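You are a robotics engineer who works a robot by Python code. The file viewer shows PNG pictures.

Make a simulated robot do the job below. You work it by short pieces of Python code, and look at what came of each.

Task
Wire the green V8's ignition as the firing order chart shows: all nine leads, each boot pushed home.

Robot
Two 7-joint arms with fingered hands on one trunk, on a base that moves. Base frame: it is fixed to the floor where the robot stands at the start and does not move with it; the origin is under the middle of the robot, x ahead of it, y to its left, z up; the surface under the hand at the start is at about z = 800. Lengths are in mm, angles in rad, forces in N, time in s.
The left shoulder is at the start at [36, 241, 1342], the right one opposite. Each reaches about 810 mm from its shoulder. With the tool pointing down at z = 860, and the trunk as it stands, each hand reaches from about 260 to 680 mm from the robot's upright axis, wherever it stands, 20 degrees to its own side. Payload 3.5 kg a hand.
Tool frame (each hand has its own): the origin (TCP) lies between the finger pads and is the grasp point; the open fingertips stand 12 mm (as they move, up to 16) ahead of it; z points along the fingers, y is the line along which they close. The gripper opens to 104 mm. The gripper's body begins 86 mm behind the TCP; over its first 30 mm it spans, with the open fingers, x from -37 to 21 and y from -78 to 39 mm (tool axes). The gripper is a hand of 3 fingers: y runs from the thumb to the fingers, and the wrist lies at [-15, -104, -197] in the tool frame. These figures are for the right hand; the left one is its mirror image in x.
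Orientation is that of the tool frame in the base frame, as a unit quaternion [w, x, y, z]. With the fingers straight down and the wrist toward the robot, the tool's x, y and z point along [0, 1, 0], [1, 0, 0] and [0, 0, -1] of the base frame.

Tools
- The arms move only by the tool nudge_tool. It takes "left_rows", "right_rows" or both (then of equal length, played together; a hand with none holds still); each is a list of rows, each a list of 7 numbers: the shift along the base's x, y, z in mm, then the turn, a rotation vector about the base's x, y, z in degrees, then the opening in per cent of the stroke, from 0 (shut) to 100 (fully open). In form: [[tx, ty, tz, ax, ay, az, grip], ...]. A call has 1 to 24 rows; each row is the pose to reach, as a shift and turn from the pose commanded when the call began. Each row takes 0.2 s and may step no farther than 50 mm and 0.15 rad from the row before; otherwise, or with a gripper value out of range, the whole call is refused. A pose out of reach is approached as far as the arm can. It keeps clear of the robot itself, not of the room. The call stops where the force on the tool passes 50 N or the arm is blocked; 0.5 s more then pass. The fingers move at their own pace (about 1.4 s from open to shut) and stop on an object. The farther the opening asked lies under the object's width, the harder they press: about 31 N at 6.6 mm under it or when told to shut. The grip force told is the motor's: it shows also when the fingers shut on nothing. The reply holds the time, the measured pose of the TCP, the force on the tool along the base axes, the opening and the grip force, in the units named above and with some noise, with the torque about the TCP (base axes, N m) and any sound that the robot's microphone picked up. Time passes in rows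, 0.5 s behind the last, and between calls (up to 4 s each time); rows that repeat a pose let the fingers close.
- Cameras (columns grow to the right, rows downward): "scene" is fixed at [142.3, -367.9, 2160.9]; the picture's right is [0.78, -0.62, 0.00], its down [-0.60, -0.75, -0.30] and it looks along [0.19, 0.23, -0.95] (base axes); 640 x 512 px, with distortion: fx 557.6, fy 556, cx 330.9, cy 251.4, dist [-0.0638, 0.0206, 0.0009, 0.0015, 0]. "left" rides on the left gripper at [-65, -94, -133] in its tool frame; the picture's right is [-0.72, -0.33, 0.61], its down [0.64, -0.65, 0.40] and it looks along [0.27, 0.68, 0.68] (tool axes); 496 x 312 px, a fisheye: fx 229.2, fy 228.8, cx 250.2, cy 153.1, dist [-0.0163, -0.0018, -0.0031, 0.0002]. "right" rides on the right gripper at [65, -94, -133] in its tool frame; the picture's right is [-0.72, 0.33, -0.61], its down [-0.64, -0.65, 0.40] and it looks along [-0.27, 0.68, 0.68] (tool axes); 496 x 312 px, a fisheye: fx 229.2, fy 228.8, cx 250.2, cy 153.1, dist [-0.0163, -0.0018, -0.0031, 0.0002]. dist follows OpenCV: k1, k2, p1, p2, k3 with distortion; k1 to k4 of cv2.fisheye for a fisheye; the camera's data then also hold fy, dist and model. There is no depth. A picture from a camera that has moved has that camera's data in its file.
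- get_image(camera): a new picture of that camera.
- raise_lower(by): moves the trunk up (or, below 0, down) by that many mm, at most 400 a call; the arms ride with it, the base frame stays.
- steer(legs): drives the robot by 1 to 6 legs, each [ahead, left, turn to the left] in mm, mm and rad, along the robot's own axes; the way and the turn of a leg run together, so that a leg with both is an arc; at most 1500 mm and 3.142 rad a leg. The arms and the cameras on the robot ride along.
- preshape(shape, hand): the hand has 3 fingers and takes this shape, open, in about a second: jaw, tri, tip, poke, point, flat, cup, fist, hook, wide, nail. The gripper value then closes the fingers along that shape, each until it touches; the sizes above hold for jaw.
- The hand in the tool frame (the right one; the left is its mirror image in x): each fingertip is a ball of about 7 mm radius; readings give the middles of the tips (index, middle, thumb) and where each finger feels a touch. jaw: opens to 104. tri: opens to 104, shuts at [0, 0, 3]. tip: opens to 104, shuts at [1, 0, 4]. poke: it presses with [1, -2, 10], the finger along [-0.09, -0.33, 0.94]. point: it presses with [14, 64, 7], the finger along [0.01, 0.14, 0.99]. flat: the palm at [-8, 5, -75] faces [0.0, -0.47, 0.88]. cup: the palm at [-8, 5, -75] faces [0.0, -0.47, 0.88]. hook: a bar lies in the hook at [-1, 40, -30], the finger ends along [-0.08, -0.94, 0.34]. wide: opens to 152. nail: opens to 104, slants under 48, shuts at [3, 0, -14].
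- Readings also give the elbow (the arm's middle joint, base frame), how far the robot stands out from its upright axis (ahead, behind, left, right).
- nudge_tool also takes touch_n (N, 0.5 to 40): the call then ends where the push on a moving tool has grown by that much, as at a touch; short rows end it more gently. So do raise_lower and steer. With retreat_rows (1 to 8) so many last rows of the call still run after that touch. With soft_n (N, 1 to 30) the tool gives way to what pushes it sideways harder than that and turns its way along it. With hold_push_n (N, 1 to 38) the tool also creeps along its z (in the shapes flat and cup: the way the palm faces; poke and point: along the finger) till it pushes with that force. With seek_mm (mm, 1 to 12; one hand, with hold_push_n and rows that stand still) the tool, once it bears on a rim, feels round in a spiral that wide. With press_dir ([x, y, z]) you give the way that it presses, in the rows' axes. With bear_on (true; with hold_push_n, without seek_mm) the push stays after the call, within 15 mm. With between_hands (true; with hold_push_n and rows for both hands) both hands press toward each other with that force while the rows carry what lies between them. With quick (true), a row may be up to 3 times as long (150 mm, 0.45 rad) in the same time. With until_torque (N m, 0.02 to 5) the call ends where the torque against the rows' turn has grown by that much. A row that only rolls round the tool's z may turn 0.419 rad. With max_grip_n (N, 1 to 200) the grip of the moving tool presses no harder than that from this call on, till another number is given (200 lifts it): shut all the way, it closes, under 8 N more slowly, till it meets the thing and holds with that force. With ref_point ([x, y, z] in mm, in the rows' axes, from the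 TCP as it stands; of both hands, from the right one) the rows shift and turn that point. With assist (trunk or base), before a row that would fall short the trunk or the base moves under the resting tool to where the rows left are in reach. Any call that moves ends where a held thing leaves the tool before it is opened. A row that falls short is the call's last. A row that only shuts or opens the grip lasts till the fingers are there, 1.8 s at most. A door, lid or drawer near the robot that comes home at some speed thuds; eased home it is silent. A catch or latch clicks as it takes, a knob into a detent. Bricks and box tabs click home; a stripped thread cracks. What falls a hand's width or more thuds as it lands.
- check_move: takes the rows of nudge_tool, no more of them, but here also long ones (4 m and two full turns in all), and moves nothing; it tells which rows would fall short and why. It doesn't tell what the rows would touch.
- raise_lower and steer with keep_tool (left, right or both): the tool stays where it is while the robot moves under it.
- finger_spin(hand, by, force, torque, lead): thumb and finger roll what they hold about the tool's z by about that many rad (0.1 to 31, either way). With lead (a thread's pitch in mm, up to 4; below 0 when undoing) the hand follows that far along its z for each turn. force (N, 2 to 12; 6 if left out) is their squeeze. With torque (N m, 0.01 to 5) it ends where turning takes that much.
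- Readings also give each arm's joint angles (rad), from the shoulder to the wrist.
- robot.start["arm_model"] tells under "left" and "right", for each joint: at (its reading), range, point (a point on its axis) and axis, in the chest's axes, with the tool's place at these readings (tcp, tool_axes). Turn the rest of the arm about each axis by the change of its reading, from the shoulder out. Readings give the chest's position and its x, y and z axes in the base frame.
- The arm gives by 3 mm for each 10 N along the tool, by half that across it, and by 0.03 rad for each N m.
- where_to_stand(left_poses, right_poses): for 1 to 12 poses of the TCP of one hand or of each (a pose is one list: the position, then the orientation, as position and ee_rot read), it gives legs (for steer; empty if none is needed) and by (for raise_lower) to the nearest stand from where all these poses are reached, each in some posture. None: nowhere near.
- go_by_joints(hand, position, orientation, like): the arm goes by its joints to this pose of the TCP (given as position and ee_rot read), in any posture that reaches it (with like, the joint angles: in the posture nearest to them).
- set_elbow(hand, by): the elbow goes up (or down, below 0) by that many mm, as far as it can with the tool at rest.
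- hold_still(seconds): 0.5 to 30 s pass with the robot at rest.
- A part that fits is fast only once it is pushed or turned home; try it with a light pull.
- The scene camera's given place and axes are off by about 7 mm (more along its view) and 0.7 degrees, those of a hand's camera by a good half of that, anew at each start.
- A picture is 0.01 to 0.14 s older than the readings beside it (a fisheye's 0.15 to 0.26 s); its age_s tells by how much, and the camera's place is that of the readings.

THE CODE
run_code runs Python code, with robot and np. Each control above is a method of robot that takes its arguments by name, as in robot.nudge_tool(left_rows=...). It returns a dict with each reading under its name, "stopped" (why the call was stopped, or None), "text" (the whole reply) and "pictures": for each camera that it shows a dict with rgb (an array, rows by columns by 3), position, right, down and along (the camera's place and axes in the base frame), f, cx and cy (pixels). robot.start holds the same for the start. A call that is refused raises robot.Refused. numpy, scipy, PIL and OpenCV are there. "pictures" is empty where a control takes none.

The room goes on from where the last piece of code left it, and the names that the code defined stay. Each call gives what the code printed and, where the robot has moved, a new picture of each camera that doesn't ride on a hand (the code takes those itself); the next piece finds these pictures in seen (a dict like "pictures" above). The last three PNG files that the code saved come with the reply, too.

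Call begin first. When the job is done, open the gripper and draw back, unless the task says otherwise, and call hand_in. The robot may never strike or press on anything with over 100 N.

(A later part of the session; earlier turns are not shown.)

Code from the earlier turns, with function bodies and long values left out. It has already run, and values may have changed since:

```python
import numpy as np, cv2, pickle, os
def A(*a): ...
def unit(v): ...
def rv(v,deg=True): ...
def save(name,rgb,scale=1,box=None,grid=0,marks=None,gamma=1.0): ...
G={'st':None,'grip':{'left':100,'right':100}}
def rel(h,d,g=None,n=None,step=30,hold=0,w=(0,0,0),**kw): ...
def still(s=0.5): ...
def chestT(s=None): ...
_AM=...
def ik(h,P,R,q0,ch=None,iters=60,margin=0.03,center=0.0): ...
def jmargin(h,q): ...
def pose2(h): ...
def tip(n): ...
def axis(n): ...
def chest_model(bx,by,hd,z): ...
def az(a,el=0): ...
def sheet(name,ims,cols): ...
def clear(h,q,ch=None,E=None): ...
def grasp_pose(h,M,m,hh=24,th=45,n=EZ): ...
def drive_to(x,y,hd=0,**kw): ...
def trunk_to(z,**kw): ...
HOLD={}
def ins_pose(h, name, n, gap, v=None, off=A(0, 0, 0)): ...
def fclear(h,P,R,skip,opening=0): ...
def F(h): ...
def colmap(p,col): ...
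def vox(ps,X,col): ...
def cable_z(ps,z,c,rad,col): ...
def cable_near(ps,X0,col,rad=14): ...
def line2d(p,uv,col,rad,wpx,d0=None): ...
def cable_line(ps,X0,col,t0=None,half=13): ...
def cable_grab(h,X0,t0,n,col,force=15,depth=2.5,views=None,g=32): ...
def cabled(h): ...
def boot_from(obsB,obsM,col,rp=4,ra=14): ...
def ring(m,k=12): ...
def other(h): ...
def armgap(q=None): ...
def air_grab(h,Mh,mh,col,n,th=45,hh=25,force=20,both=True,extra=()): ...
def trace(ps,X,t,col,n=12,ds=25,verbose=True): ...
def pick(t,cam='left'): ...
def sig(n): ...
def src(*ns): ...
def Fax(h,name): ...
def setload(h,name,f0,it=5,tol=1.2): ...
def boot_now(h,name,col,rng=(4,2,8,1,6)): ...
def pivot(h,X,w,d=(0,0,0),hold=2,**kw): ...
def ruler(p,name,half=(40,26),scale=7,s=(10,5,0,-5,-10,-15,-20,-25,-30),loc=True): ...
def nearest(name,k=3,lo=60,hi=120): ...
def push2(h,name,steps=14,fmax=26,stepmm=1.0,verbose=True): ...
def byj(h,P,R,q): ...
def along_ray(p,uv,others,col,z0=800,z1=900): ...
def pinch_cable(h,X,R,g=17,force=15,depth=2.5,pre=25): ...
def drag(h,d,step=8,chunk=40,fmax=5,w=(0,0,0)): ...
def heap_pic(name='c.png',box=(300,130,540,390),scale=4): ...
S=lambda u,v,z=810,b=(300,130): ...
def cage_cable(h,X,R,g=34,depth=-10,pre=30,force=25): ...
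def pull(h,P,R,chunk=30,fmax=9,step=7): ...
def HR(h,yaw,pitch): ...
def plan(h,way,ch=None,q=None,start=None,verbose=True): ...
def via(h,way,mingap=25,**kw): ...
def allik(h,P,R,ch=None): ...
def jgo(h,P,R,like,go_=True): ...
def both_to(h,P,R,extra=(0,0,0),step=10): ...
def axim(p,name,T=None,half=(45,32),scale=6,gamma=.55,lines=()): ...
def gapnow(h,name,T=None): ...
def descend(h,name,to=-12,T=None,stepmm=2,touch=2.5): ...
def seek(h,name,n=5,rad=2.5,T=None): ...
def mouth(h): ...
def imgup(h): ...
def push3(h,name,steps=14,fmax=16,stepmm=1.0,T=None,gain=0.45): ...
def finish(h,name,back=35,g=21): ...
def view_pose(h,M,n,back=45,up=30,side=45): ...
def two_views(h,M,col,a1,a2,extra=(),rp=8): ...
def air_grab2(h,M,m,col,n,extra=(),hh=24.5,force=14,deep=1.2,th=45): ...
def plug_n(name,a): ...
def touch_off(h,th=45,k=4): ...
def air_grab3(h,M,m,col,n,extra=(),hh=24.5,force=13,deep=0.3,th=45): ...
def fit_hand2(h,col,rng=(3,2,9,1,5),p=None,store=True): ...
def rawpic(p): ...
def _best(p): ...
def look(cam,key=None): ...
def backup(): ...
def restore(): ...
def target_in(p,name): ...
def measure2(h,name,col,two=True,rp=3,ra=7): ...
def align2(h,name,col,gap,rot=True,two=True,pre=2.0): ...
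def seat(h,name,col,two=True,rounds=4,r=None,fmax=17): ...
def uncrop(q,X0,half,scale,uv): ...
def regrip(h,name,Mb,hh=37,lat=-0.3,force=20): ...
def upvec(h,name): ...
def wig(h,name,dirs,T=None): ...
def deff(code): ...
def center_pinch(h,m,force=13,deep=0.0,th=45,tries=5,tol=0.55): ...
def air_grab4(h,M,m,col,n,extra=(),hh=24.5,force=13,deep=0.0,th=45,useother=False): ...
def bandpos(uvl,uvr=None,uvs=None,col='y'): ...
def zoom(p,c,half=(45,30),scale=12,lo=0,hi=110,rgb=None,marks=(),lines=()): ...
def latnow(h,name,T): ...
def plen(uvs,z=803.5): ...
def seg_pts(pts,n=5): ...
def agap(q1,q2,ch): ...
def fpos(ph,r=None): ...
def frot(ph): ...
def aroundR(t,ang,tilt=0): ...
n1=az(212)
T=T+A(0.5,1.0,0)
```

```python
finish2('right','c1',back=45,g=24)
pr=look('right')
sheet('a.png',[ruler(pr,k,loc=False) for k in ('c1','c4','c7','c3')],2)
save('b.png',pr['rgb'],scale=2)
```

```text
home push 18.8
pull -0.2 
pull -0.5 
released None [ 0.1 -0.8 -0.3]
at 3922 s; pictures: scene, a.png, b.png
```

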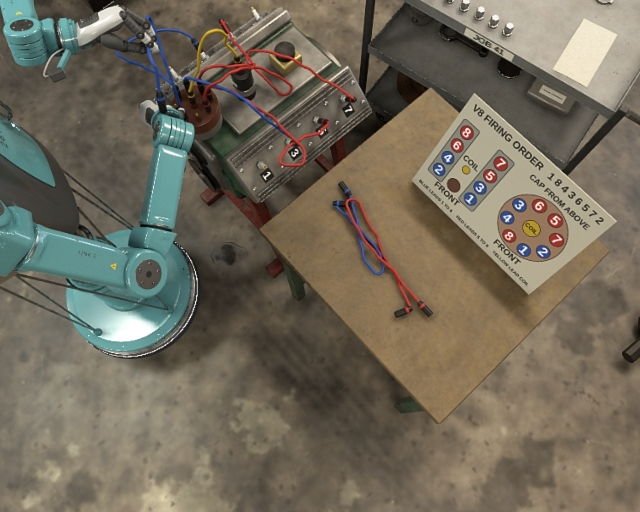

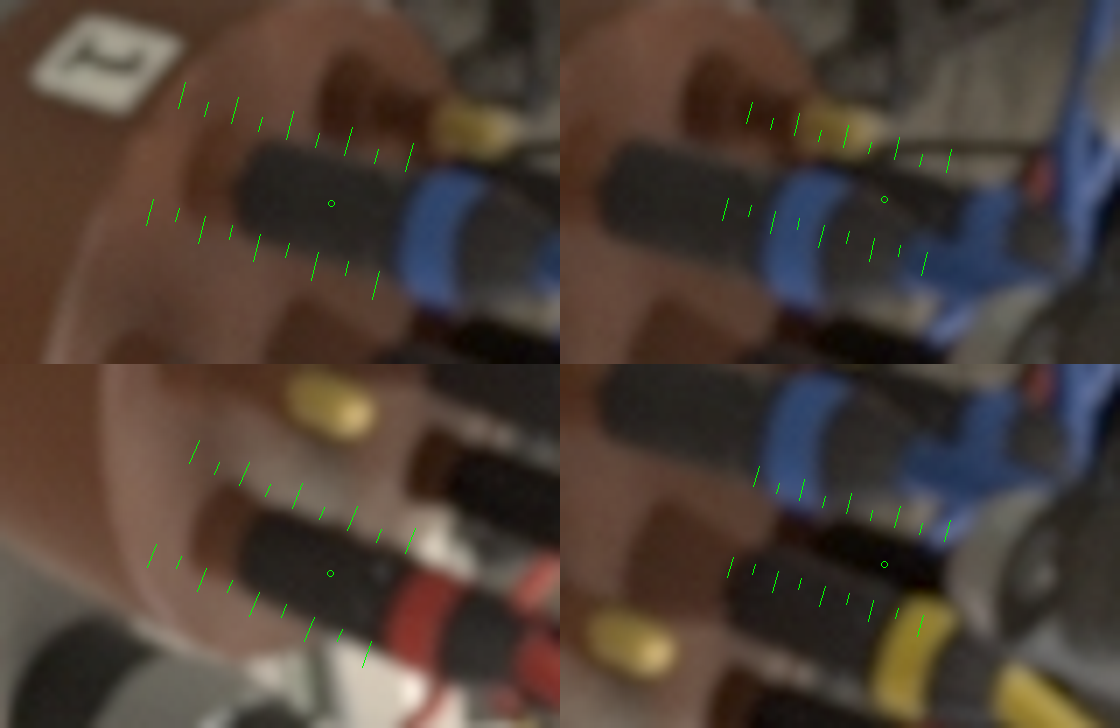

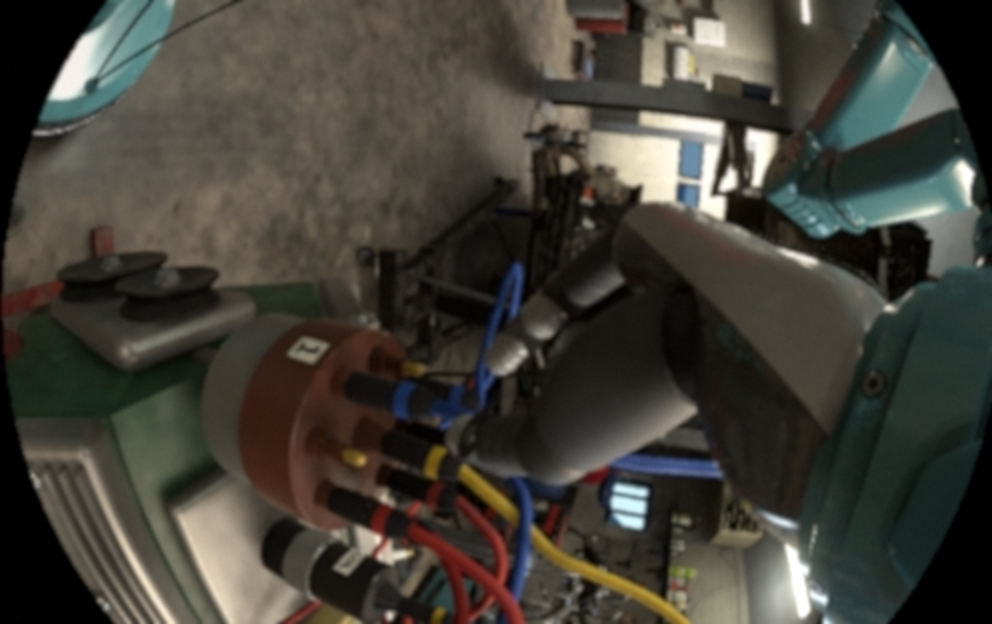

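```python
P,R=pose2('right'); rel('right',-R[:,2]*60,n=8,touch_n=2.5,max_grip_n=200,g=30); print(F('right'))
via('right',[(A(260,170,1090),HR('right',35,35))])
Hs=A(27,-0.5,44,-1,0)
ql0=A(G['st']['left_joint angles'])
for bx,by,z in ((-110,250,1280),(-140,250,1280),(-110,300,1250)):
  ch=chest_model(bx,by,0,z)
  for a in (8,18):
    n=plug_n('p1',a); out=[]
    for gap in (28,-19):
        Pi,Ri=ins_pose('right','p1',n,gap,v=Hs); qi,e,_=ik('right',Pi,Ri,[0.8,0.39,-0.8,1.4,0.8,-0.4,-0.6],ch,iters=80,center=0.15)
        Ph=tip('p1')+axis('p1')*(gap+44)+unit(A(.3,.6,.74))*86
        q,e2,_=ik('left',Ph,HR('left',-15,25),ql0,ch,iters=80,center=0.15)
        out.append((round(e),round(float(qi[3]),2),round(float(jmargin('right',qi).min()),2),min(clear('right',qi,ch).values()),'|',round(e2),round(float(q[3]),2),round(float(jmargin('left',q).min()),2),agap(q,qi,ch)[0],min(clear('left',q,ch).values())))
    print(bx,by,z,a,out,(Ri.T@unit(A(.3,.6,.74))).round(2))
```

```text
[-0.4 -0.1 -0.6]
right path: margin 0.41 clear 183 armgap 129 [-0.3  0.7  0.1  2.1  1.4 -0.5 -0.7]
-110 250 1280 8 [(0, 1.47, 1.05, 94, '|', 0, 1.75, 0.71, 70, 95), (0, 1.32, 0.94, 62, '|', 0, 1.75, 0.76, 70, 57)] [-0.19  0.98  0.03]
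-110 250 1280 18 [(0, 1.59, 0.93, 102, '|', 0, 1.75, 0.71, 61, 95), (0, 1.44, 0.9, 62, '|', 0, 1.75, 0.76, 61, 57)] [-0.07  0.99 -0.09]
-140 250 1280 8 [(0, 1.34, 1.02, 94, '|', 0, 1.63, 0.68, 70, 102), (0, 1.18, 0.88, 62, '|', 0, 1.63, 0.77, 70, 57)] [-0.19  0.98  0.03]
-140 250 1280 18 [(0, 1.47, 1.01, 102, '|', 0, 1.63, 0.68, 61, 102), (0, 1.32, 0.88, 62, '|', 0, 1.63, 0.77, 61, 57)] [-0.07  0.99 -0.09]
-110 300 1250 8 [(0, 1.6, 0.91, 94, '|', 0, 1.7, 0.57, 70, 83), (0, 1.49, 1.02, 62, '|', 0, 1.73, 0.66, 70, 57)] [-0.19  0.98  0.03]
-110 300 1250 18 [(0, 1.72, 0.79, 102, '|', 0, 1.7, 0.57, 61, 83), (0, 1.61, 0.9, 62, '|', 0, 1.73, 0.66, 61, 57)] [-0.07  0.99 -0.09]
at 3931 s; pictures: scene
```

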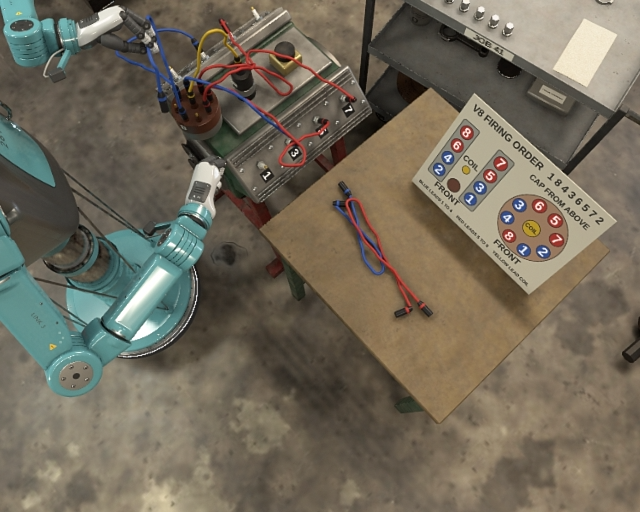

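```python
ok=pull('left',A(290,330,1200),rv(az(-10)*-15)@HR('left',-10,32),chunk=40,fmax=3,step=9)
drive_to(-125,270,0,keep_tool='left')
trunk_to(1300,keep_tool='both')
ok=pull('left',A(330,255,1110),rv(az(-10)*-10)@HR('left',-10,27),chunk=40,fmax=3,step=9)
still(2)
print(pose2('right')[0].round(0),np.round(G['st']['left_joint angles'],2))
pl=look('left');pr=look('right');sc=look('scene'); save('a.png',pr['rgb'],scale=2,grid=20); save('b.png',pl['rgb'],scale=2,grid=20)
```

```text
[ 295.  371. 1237.] [ 0.5  0.  -0.2] [0.1 0.  0.2] sp 3.0  302
[ 294.  350. 1220.] [ 0.  -0.2 -0.3] [-0.2 -0.  -0.2] sp 3.0  293
[ 288.  330. 1201.] [0.4 0.2 0.2] [ 0.8 -0.3  0.2] sp 3.0  281
[ 299.  310. 1175.] [-0.4 -0.2 -0.6] [0.  0.  0.4] sp 3.0  259
[ 307.  292. 1157.] [-0.  -0.2 -0.3] [ 0.4 -0.1 -0.1] sp 3.0  246
[ 320.  274. 1132.] [ 0.2 -0.4 -0.4] [ 0.3  0.2 -0.4] sp 3.0  228
[ 330.  253. 1111.] [ 0.1  0.  -0.1] [-0.1  0.1 -0.1] sp 3.0  218
[ 283.    8. 1092.] [ 1.02  0.41 -1.51  2.08 -0.08 -1.44  1.59]
at 3949 s; pictures: scene, a.png, b.png
```

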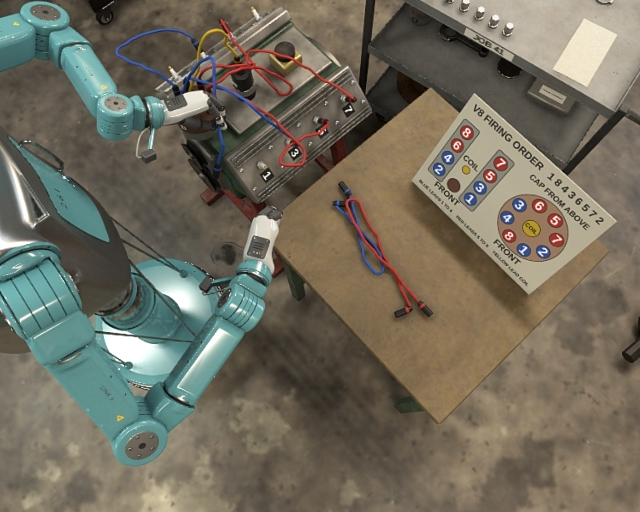

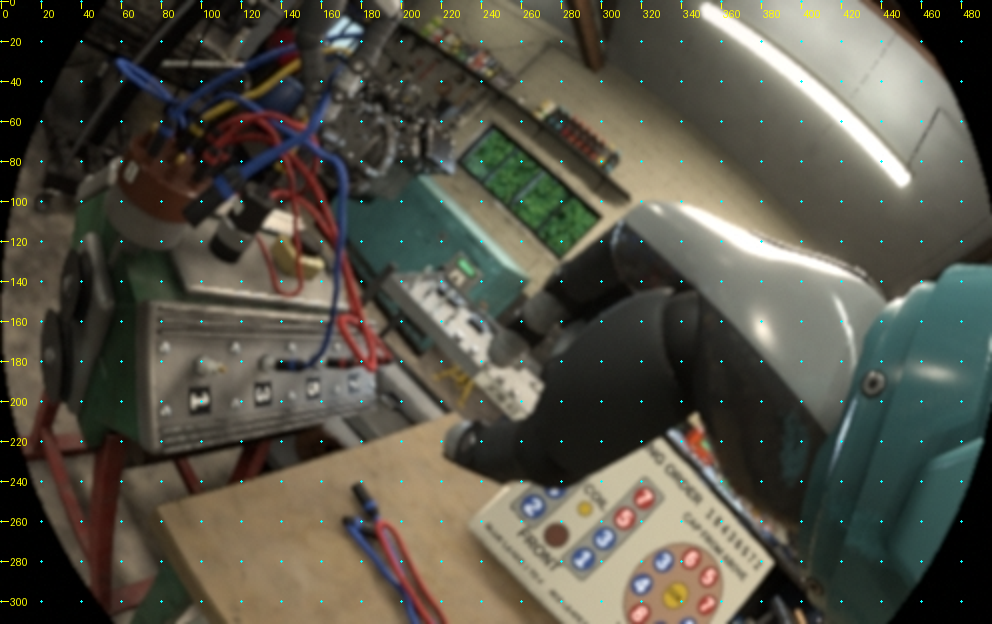

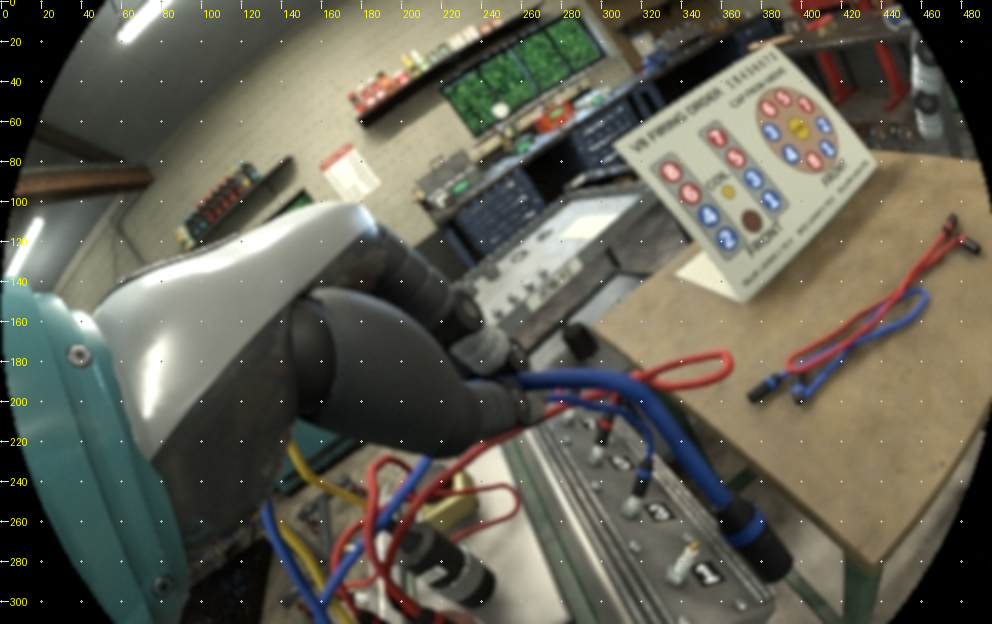

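```python
M,m,ps=hang_fit((373,267),(111,94),(217,170),'b')
print(M,m,M+A(0,0,44)-pose2('left')[0])
ch=chestT(); ql=A(G['st']['left_joint angles']); qr0=A(G['st']['right_joint angles'])
for a_ in (190,210,230):
    Pg,Rg=grasp_pose('right',M,A(0,0,-1.),27,44,az(a_)); q,e,_=ik('right',Pg,Rg,qr0,ch,iters=80,center=0.15)
    print(a_,round(e),q.round(1),agap(ql,q,ch))
```

```text
band [ 268.2  206.3 1040.6] 1.8
band [ 268.2  206.3 1040.5] 1.8
mouth [ 260.1  205.8 1012.4] [-0.4  -0.1  -0.91] 30.5
[ 260.07  205.75 1012.42] [-0.4  -0.1  -0.91] [-70.25 -46.96 -54.17]
190 0 [ 0.3  0.6 -0.7  2.2  0.7 -0.9 -1.1] (37, 'cam', 'wrist')
210 0 [ 0.4  0.7 -0.8  2.1  1.2 -0.9 -1.6] (48, 'cam', 'palm')
230 0 [ 0.5  0.7 -0.8  1.8  1.6 -1.2 -2. ] (56, 'cam', 'palm')
at 3950 s; pictures: scene, a.png
```

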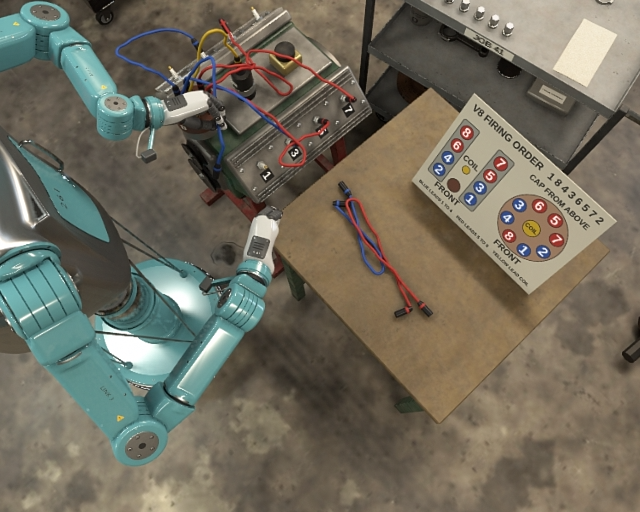

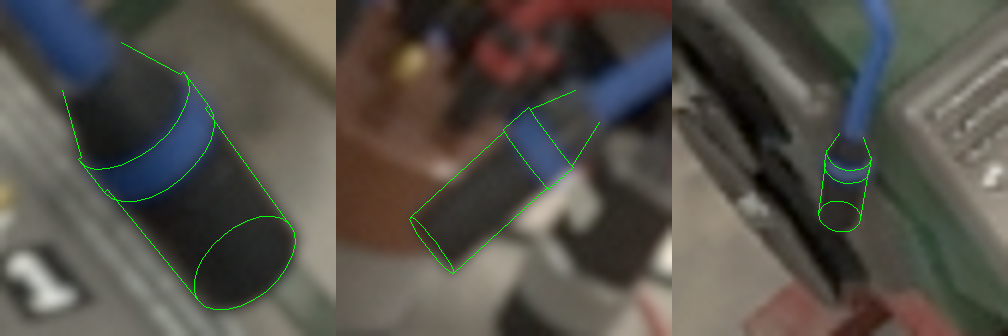

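```python
Pg,Rg=grasp_pose('right',M,m,27,44,az(215)); print(Rg.round(2)); plan('right',[(Pg-Rg[:,2]*45,Rg),(Pg,Rg)])
r=air_grab4('right',M,m,'b',az(215),extra=ps,hh=27,force=11,th=44,top=0)
print(HOLD['right'],F('left'),F('right'))
```

```text
[[-0.8  -0.57  0.21]
 [-0.48  0.81  0.34]
 [-0.36  0.16 -0.92]]
right path: margin 0.39 clear 226 armgap 26 [ 0.7  0.5 -0.8  1.7  1.6 -1.3 -1.6]
right path: margin 0.39 clear 260 armgap 32 [ 0.6  0.6 -0.7  1.8  1.6 -1.3 -1.5]
boot [ 260.8  205.9 1012.1] (193.1, -65.3) score 29.5 in tool [26.6 -2.1 44.2  0.   0. ]
4 right w 12.0 gf 4.2 tips [[0.8, 12.4, 4.1], [-8.0, -3.6, -52.2], [0.8, -14.2, 3.3]] touch [[1.3, 8.2, 4.1], None, [0.3, -8.2, 2.8]]
  touch offset 0.66
4 right w 10.4 gf 4.3 tips [[1.3, 11.3, 3.8], [-9.0, -3.9, -51.6], [-0.2, -14.9, 3.0]] touch [[0.8, 6.3, 5.1], None, [-1.0, -9.2, 4.1]]
  touch offset -0.73
4 right w 6.3 gf 4.3 tips [[0.0, 12.0, 4.7], [-7.8, -3.8, -52.1], [-0.3, -14.4, 3.8]] touch [[0.2, 7.7, 4.7], None, [0.2, -8.5, 2.4]]
  touch offset -0.11
8 right w 5.3 gf 8.3 tips [[0.0, 11.9, 5.6], [-8.3, -1.8, -57.2], [1.0, -14.1, 3.4]] touch [[0.3, 7.6, 4.9], None, [1.0, -8.6, 2.5]]
11 right w 4.9 gf 11.0 tips [[0.7, 11.1, 5.5], [-8.4, -2.3, -58.3], [1.0, -14.1, 3.4]] touch [[0.3, 7.3, 5.4], None, [1.2, -8.4, 4.5]]
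  full: offset -0.55 gf 11.0
right hold [27.7 -1.3 45.6 -2.  -1.5] gf 11.0
[27.68 -1.26 45.56 -1.96 -1.49] [-0.53  0.17  0.24] [0.14 0.82 0.38]
at 3975 s; pictures: scene, a.png
```

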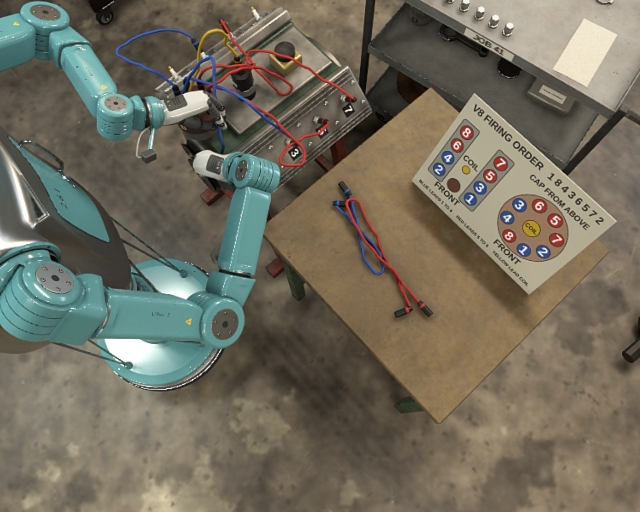

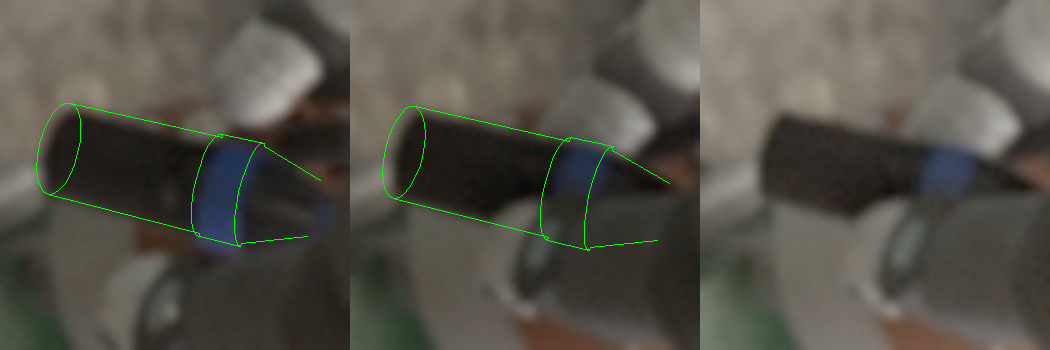

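```python
rel('right',(0,0,0),g=0,hold=1,max_grip_n=9)
np1=plug_n('p1',8); d1=A(.35,.58,.73); Rh1=HR('left',5,22)
Pi,Ri=ins_pose('right','p1',np1,28); print(Pi)
plan('right',[(A(345,175,975),Ri),(Pi,Ri),ins_pose('right','p1',np1,-19)])
ok=carry2('right',A(345,175,975),Ri,d1,Rh1,L=88)
pr=look('right'); pl=look('left')
sheet('b.png',[pr['rgb'],pl['rgb']],2)
```

```text
[395.46 192.17 889.32]
right path fails in leg 2 [393. 225. 856.] [ 0.51 -0.09  0.2   0.32  1.86 -1.04 -2.87]
[ 283.  201. 1029.] [-0.3 -0.2 -0.4] [ 337.  247. 1101.] [-0.2 -0.3  0.1] w 5.2 d 89
[ 296.  197. 1017.] [-0.1  0.6  0.7] [ 350.  238. 1090.] [-0.4 -0.2 -0.1] w 5.2 d 89
[ 309.  191. 1007.] [0.4 1.5 0. ] [ 356.  233. 1081.] [0.  0.9 0.5] w 5.2 d 88
[321. 188. 997.] [0.  0.4 0. ] [ 366.  227. 1071.] [-0.7 -0.6  0.3] w 5.2 d 88
[333. 180. 984.] [-0.5  1.1  0.5] [ 372.  221. 1058.] [-0.1 -0.8  0.3] w 5.2 d 89
[346. 174. 976.] [0.4 1.2 0.7] [ 381.  213. 1047.] [-0.4 -0.8  0.1] w 5.2 d 87
at 3981 s; pictures: scene, b.png
```

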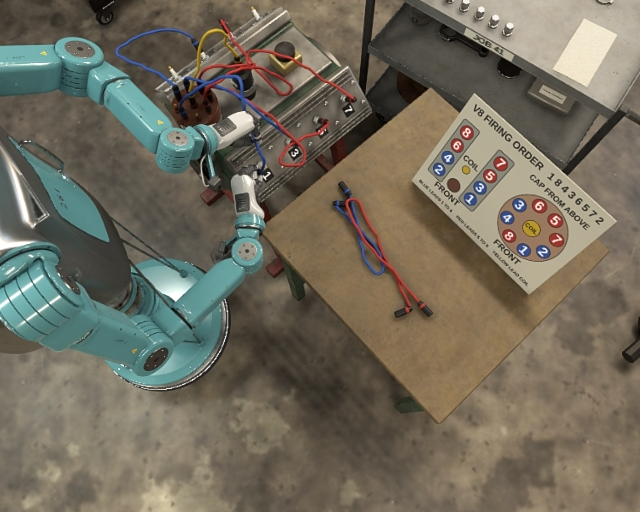

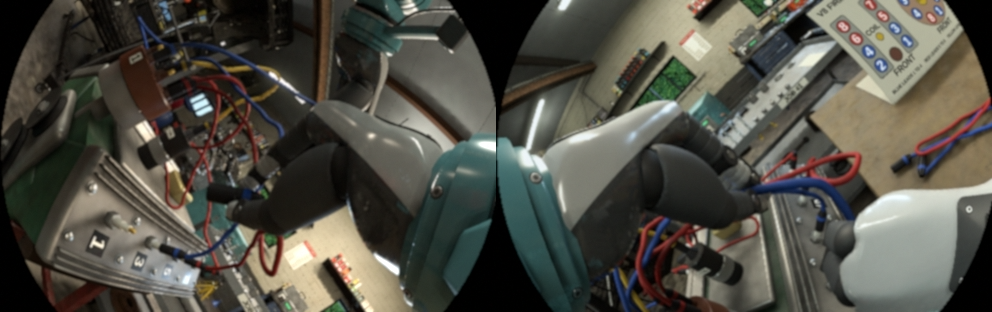

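```python
qr=A(G['st']['right_joint angles']); print(qr.round(2),_AM['right']['rg'].round(2).tolist(),G['st']['right_elbow'])
P0,R0=pose2('right')
for bx,by,z in ((-125,270,1300),(-110,270,1250),(-90,230,1250)):
  ch=chest_model(bx,by,0,z)
  for a in (8,18,28):
    n=plug_n('p1',a); print(bx,by,z,a,end=' ')
    q,e,_=ik('right',P0,R0,qr,ch,iters=60,center=0.1)
    plan('right',[ins_pose('right','p1',n,28),ins_pose('right','p1',n,-21)],ch=ch,q=q)
print(allik('right',*ins_pose('right','p1',np1,-19)))
```

```text
[ 0.04  0.21 -0.18  1.49  1.84 -0.72 -2.08] [[-1.15, 2.97], [-0.4, 2.57], [-2.57, 2.57], [0.03, 2.51], [-2.86, 2.86], [-2.01, 2.01], [-3.0, 3.0]] [-65.3, -32.5, 1082.8]
-125 270 1300 8 right path: margin 0.41 clear 62 armgap 17 [ 0.2  0.  -0.1  1.1  1.8 -0.8 -2.3]
-125 270 1300 18 right path: margin 0.46 clear 62 armgap 13 [ 0.2  0.1 -0.3  1.3  1.7 -0.5 -2. ]
-125 270 1300 28 right path: margin 0.61 clear 62 armgap 7 [ 0.2  0.2 -0.5  1.4  1.3 -0.2 -1.3]
-110 270 1250 8 right path: margin 0.56 clear 62 armgap -13 [ 0.1  0.2 -0.3  1.5  1.8 -0.6 -2. ]
-110 270 1250 18 right path: margin 0.59 clear 62 armgap -15 [ 0.2  0.3 -0.5  1.6  1.5 -0.3 -1.5]
-110 270 1250 28 right path: margin 0.54 clear 62 armgap -27 [ 0.1  0.2 -0.4  1.7  0.8 -0.4 -0.9]
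-90 230 1250 8 right path: margin 0.58 clear 62 armgap -52 [ 0.1  0.2 -0.4  1.5  1.8 -0.4 -2. ]
-90 230 1250 18 right path: margin 0.53 clear 62 armgap -55 [ 0.2  0.3 -0.6  1.6  1.2 -0.2 -1.2]
-90 230 1250 28 right path: margin 0.48 clear 62 armgap -62 [ 0.1  0.1 -0.4  1.7  0.6 -0.4 -0.8]
[]
at 3981 s; pictures: none, as the robot has not moved
```

```python
print(agap(A(G['st']['left_joint angles']),A(G['st']['right_joint angles']),chestT()))
trunk_to(1265,keep_tool='both')
print(agap(A(G['st']['left_joint angles']),A(G['st']['right_joint angles']),chestT()))
np1=plug_n('p1',10)
Pi,Ri=ins_pose('right','p1',np1,28)
ok=carry2('right',Pi,Ri,d1,Rh1,L=88)
H0=HOLD['right'].copy()
r=measure2('right','p1','b',two=True); T=r['T']
sheet('a.png',r['ims'],2)
pr=look('right'); pl=look('left')
sheet('b.png',[pr['rgb'],pl['rgb']],2); print(np.round(G['st']['right_joint angles'],2),T-tip('p1'))
```

```text
(55, 'cam', 'palm')
(54, 'wrist', 'palm')
[360. 180. 953.] [1.5 0.8 0.1] [ 395.  219. 1022.] [-0.7 -1.2  0.3] w 5.2 d 85
[369. 184. 931.] [0.1 1.3 1. ] [ 404.  223. 1006.] [ 1.  -0.9 -1. ] w 5.2 d 89
[383. 189. 911.] [-0.6  0.2 -1. ] [420. 228. 982.] [ 0.5 -1.   1.1] w 5.2 d 87
[395. 192. 891.] [ 0.2  0.8 -0.7] [431. 234. 963.] [-0.5 -1.7 -0.3] w 5.2 d 89
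hold [26.4 -1.5 46.7 -1.7 -6. ] score 14 | lat [-2.4  0.1  0.2] gap 29.3 tilt 4.7 [(1, True), (0, False)] sin 0.89 [0.5 0.2 0.3]
[ 0.18  0.22 -0.26  1.52  1.72 -0.61 -1.88] [ 1.57 -1.37  0.17]
at 3988 s; pictures: scene, a.png, b.png
```

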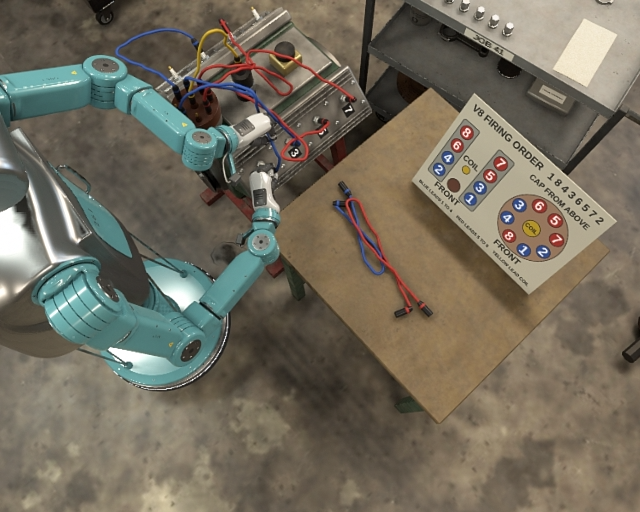

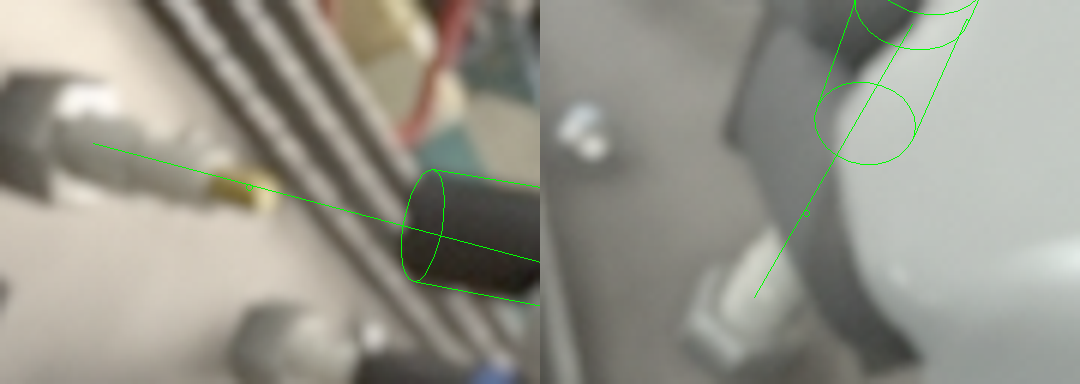

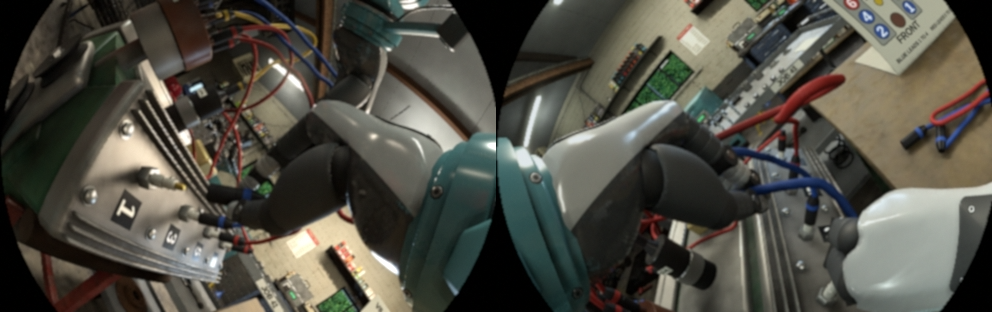

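```python
HOLD['right']=H0.copy()
Rh1=HR('left',-20,18)
ok=carry2('right',Pi,Ri,d1,Rh1,L=88)
r=measure2('right','p1','b',two=True); T=r['T']
sheet('a.png',r['ims'],2)
pr=look('right'); pl=look('left')
sheet('b.png',[pr['rgb'],pl['rgb']],2); print(T-tip('p1'),F('left'))
```

```text
[395. 192. 889.] [-0.2  0.9  0.6] [430. 233. 962.] [ 0.8  0.  -0.4] w 5.2 d 89
[396. 193. 889.] [-0.2  1.2  0.2] [430. 232. 962.] [-0.7 -0.6 -0.4] w 5.2 d 88
[395. 193. 891.] [ 0.  -0.2  0. ] [430. 231. 960.] [ 0.2 -0.1  1. ] w 5.2 d 85
hold [ 26.4  -1.5  53.8  -1.7 -12.8] score 20 | lat [-3.9 -1.3 -1. ] gap 29.8 tilt 14.0 [(1, True), (1, True)] sin 0.95 [ 0.4 -0.5  0.5]
[ 0.17 -1.61 -0.38] [ 0.27 -0.73  0.69]
at 3991 s; pictures: scene, a.png, b.png
```

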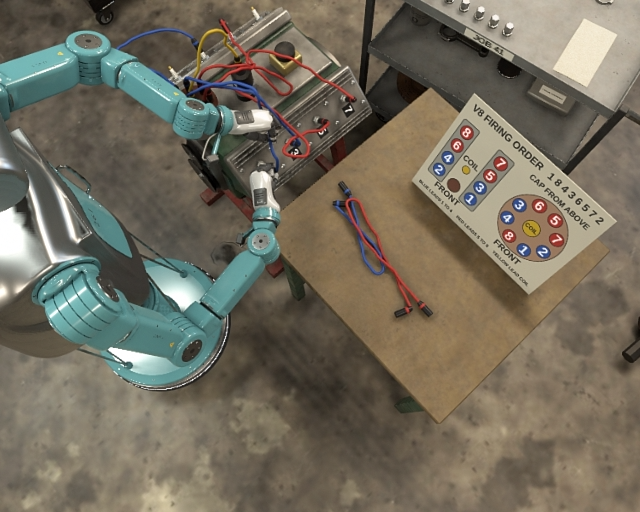

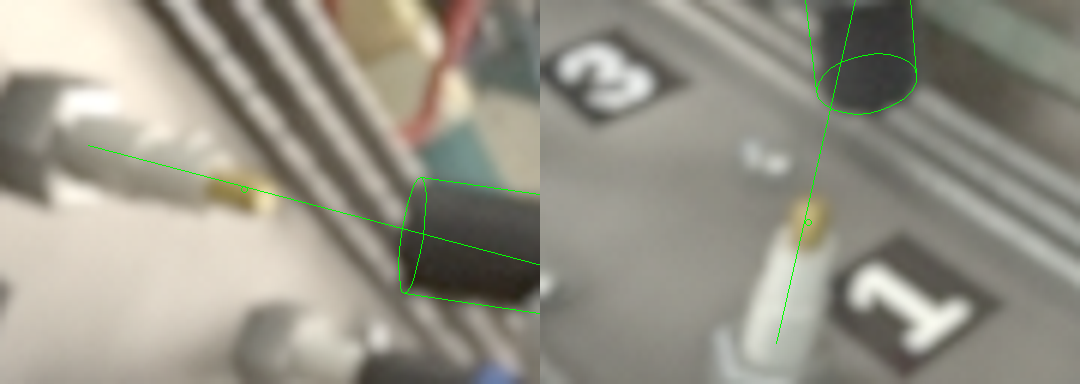

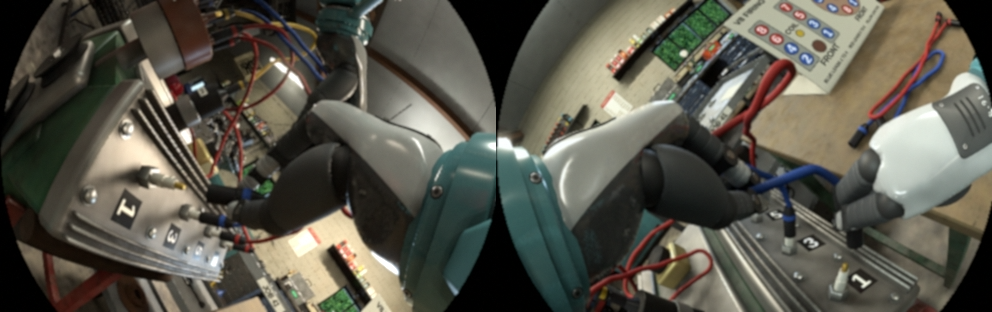

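```python
Rg_=rv(az(-10)*-10)@HR('left',-10,27); nat=Rg_.T@A(-52,-43,-59)
Rh1=rv(az(-18)*-8)@HR('left',-18,24); d1=-Rh1@nat; print(d1.round(0))
ok=carry2('right',*pose2('right'),d1,Rh1,L=88,chunk=10,ach=4)
r=measure2('right','p1','b',two=True); T=r['T']
sheet('a.png',r['ims'],2)
pr=look('right'); pl=look('left')
sheet('b.png',[pr['rgb'],pl['rgb']],2); print(T-tip('p1'),F('left'))
```

```text
[60. 32. 58.]
[395. 192. 892.] [0.5 0.6 1.7] [443. 229. 965.] [-0.5 -1.3 -0.1] w 5.1 d 88
[396. 191. 891.] [0.2 1.9 0.9] [454. 221. 963.] [-1.2 -0.4 -1. ] w 5.1 d 88
[395. 193. 888.] [1.3 0.7 2. ] [462. 216. 959.] [-2.1 -1.  -0.7] w 6.2 d 91
hold [ 26.4  -0.9  57.8  -1.8 -13.2] score 21 | lat [-8.1 -1.9 -1.3] gap 27.4 tilt 16.8 [(1, True), (0, False)] sin 0.97 [-1.2  0.  -0.6]
[ 0.8  -1.41 -0.1 ] [-1.43 -1.14 -0.4 ]
at 3995 s; pictures: scene, a.png, b.png
```

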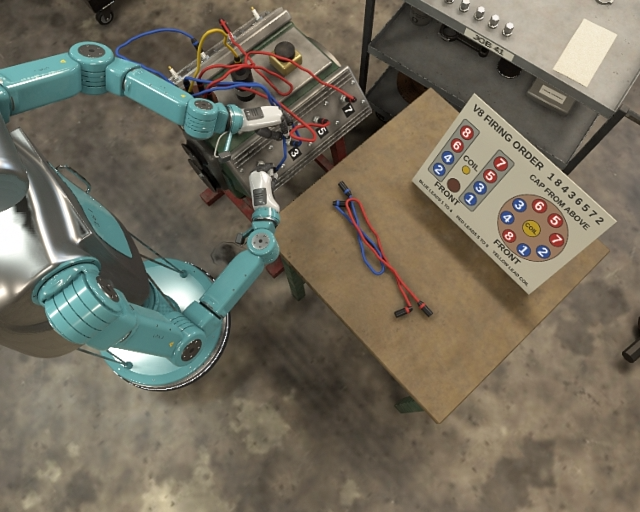

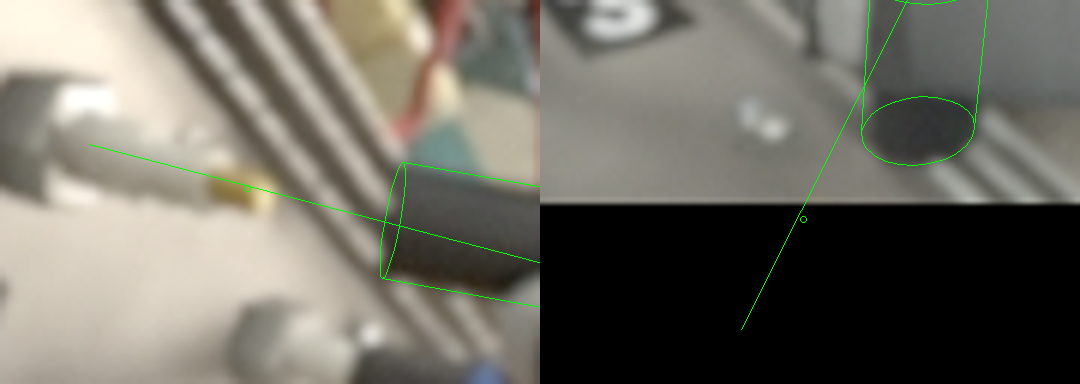

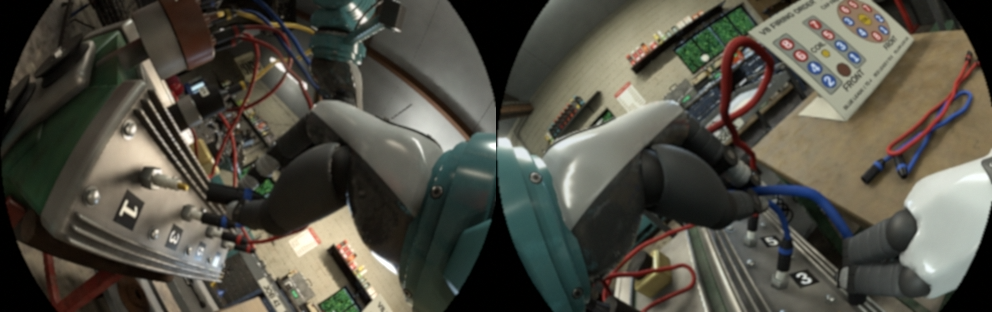

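```python
Rh1=HR('left',-20,18); d1=A(.42,.56,.71)
ok=carry2('right',*pose2('right'),d1,Rh1,L=76,chunk=10,ach=3)
r=measure2('right','p1','b',two=True); T=r['T']
sheet('a.png',r['ims'],2)
pr=look('right'); pl=look('left')
sheet('b.png',[pr['rgb'],pl['rgb']],2); print(T-tip('p1'),F('left'),G['st']['right_fingertips'],G['st']['right_grip_force'])
```

```text
[395. 194. 888.] [0.5 0.5 0.2] [450. 218. 955.] [-0.4  0.   1.1] w 6.3 d 81
[395. 194. 888.] [-0.9  0.4 -0.3] [446. 220. 952.] [ 0.  -0.2  1.9] w 6.6 d 77
[395. 194. 889.] [-1.   0.3 -0.5] [439. 222. 952.] [ 0.  -0.1  0.4] w 6.6 d 74
[395. 195. 890.] [-0.4  0.6  0.3] [437. 226. 952.] [ 0.5 -1.   1.1] w 5.7 d 74
hold [ 28.4  -1.5  64.3  -1.5 -11.9] score 21 | lat [-9.8  0.4  1.1] gap 25.6 tilt 21.0 [(1, True), (1, True)] sin 0.94 [ 0.5 -0.   0. ]
[ 0.43 -2.19 -0.42] [ 0.77 -0.34  1.02] [[1.7, 9.9, 4.8], [-8.4, -2.3, -58.3], [2.6, -15.6, 4.2]] 8.4
at 3998 s; pictures: scene, a.png, b.png
```

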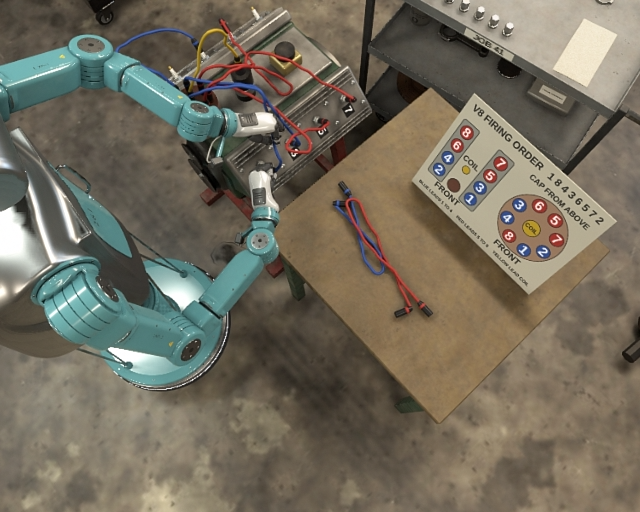

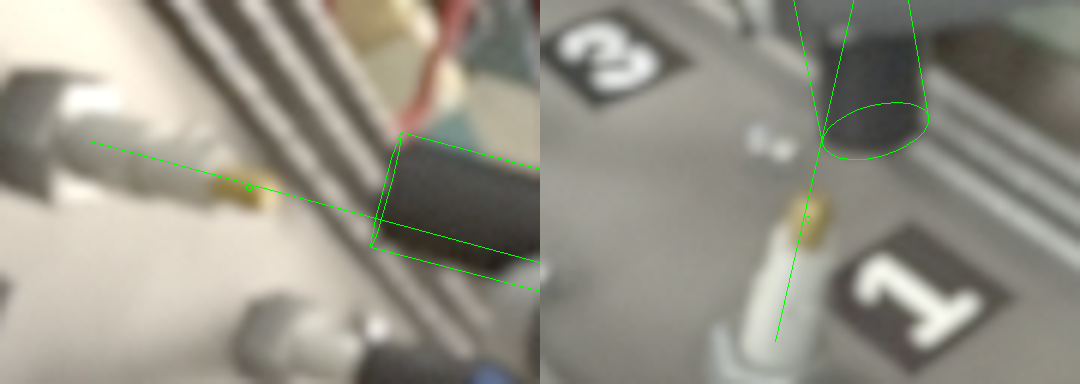

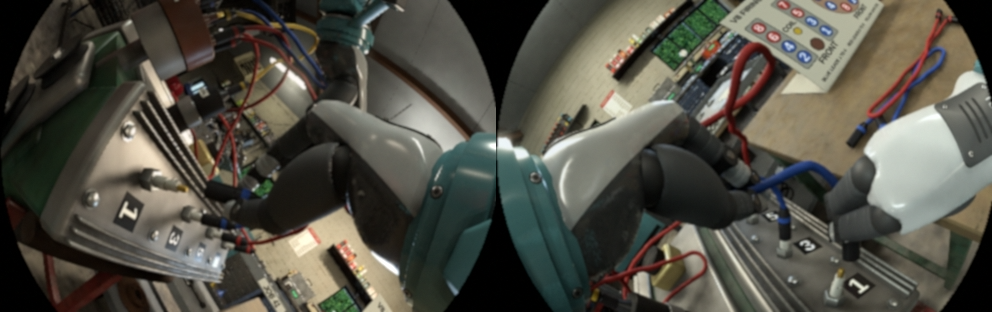

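```python
H1=HOLD['right'].copy()
for a in (10,20,30):
    n=plug_n('p1',a); print(a,fclear('right',*ins_pose('right','p1',n,-12),'p1'),end=' ')
    plan('right',[ins_pose('right','p1',n,25),ins_pose('right','p1',n,-21)])
save('a.png',pl['rgb'],scale=6,box=(250,140,420,300),gamma=0.8); save('b.png',pr['rgb'],scale=7,box=(190,130,320,240),gamma=0.6)
```

```text
10 (81.0, 'p3') right path: margin 0.13 clear 63 armgap 64 [ 0.  -0.3  0.   1.3  2.  -0.7 -2.7]
20 (78.5, 'p3') right path: margin 0.12 clear 63 armgap 59 [-0.  -0.3 -0.1  1.4  1.9 -0.4 -2.6]
30 (76.2, 'p3') right path: margin 0.19 clear 63 armgap 51 [-0.  -0.2 -0.3  1.5  0.6 -0.  -1.2]
at 3998 s; pictures: a.png, b.png
```

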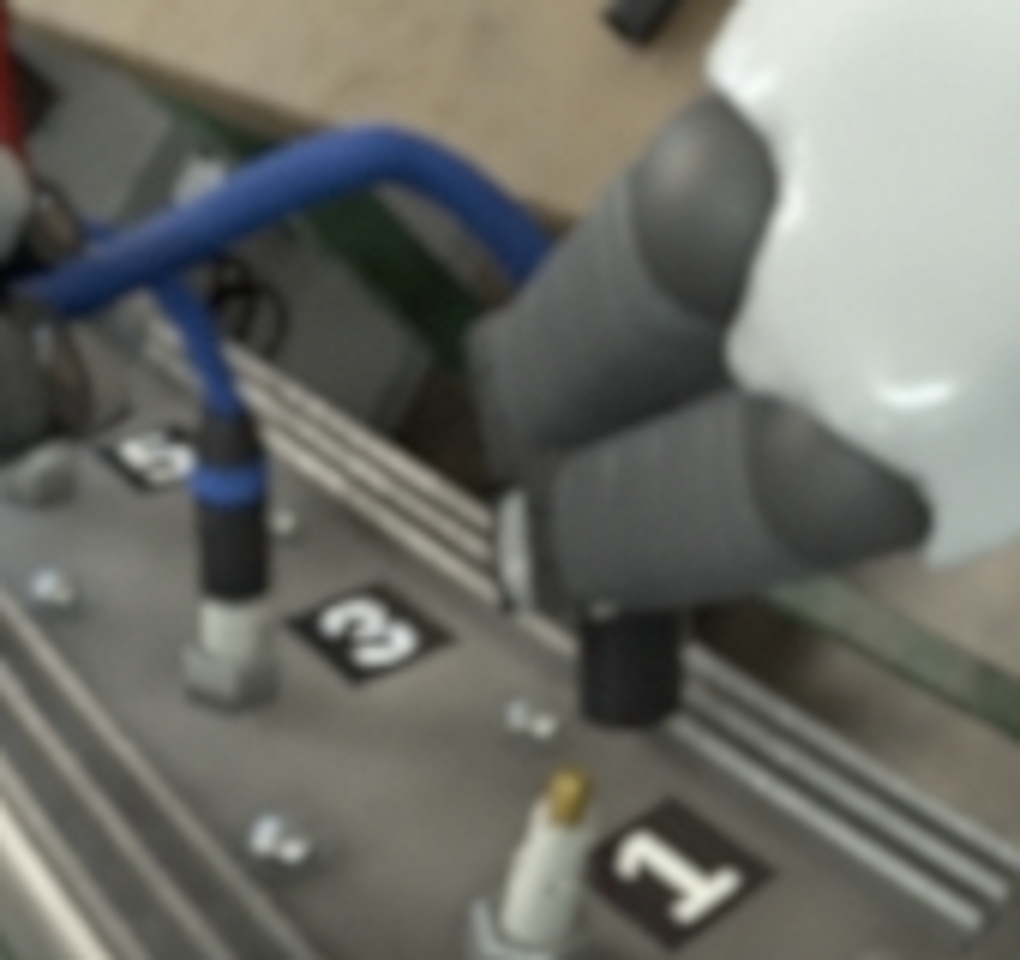

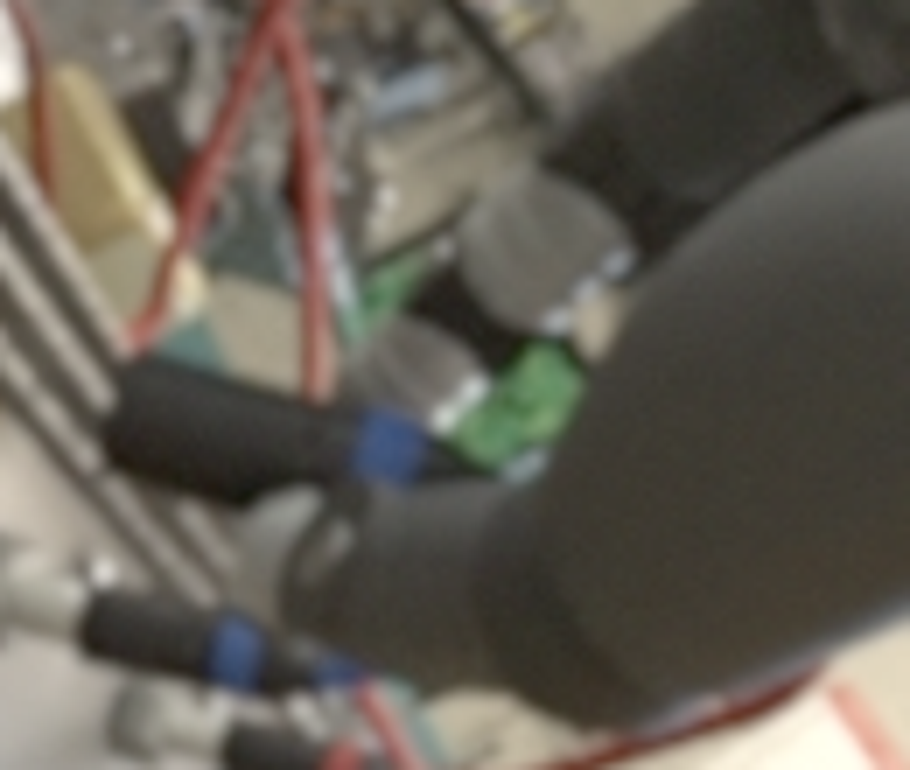

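```python
ax=axis('p1'); mg=unit(A(0.4,0.1,0.91))
cr=np.cross(mg,ax); Rmin=rv(unit(cr)*np.degrees(np.arcsin(np.linalg.norm(cr))))
ch=chestT(); ql=A(G['st']['left_joint angles']); qr=A(G['st']['right_joint angles'])
Hn=A(27,-1,52,-1.5,-5)
for spin in (-40,-20,0,20,40):
    Q=rv(ax*spin)@Rmin; off=Q@A(52,43,59); Rh=Q@Rg_; out=[]
    for gap in (25,-19):
        Pi,Ri=ins_pose('right','p1',np1,gap,v=Hn); q2,e2,_=ik('right',Pi,Ri,qr,ch,iters=60,center=0.1)
        Ph=tip('p1')+ax*(gap+44)+off; q,e,_=ik('left',Ph,Rh,ql,ch,iters=80,center=0.15)
        out.append((Ph.round(0).tolist(),round(e),round(float(jmargin('left',q).min()),2),agap(q,q2,ch)))
    print(spin,off.round(0),'x',Rh[:,0].round(2),'z',Rh[:,2].round(2),out)
```

```text
-40 [ 46. -51.  57.] x [0.89 0.34 0.29] z [ 0.31 -0.   -0.95] [([446.0, 132.0, 952.0], 0, 0.37, (54, 'cam', 'palm')), ([443.0, 163.0, 921.0], 0, 0.46, (54, 'cam', 'palm'))]
-20 [ 42. -41.  68.] x [0.68 0.53 0.5 ] z [ 0.52  0.12 -0.85] [([442.0, 142.0, 963.0], 0, 0.4, (47, 'cam', 'palm')), ([439.0, 173.0, 931.0], 0, 0.49, (47, 'cam', 'palm'))]
0 [ 34. -33.  76.] x [0.39 0.66 0.64] z [ 0.66  0.28 -0.69] [([433.0, 150.0, 971.0], 0, 0.31, (10, 'cam', 'wrist')), ([431.0, 181.0, 940.0], 0, 0.4, (10, 'cam', 'wrist'))]
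20 [ 21. -28.  83.] x [0.06 0.7  0.71] z [ 0.72  0.46 -0.52] [([421.0, 155.0, 978.0], 0, 0.13, (-34, 'cam', 'wrist')), ([419.0, 186.0, 947.0], 0, 0.23, (-34, 'cam', 'wrist'))]
40 [  7. -25.  86.] x [-0.29  0.66  0.69] z [ 0.69  0.64 -0.33] [([406.0, 157.0, 981.0], 49, 0.03, (-57, 'cam', 'wrist')), ([404.0, 188.0, 950.0], 24, 0.03, (-57, 'cam', 'wrist'))]
at 3998 s; pictures: none, as the robot has not moved
```

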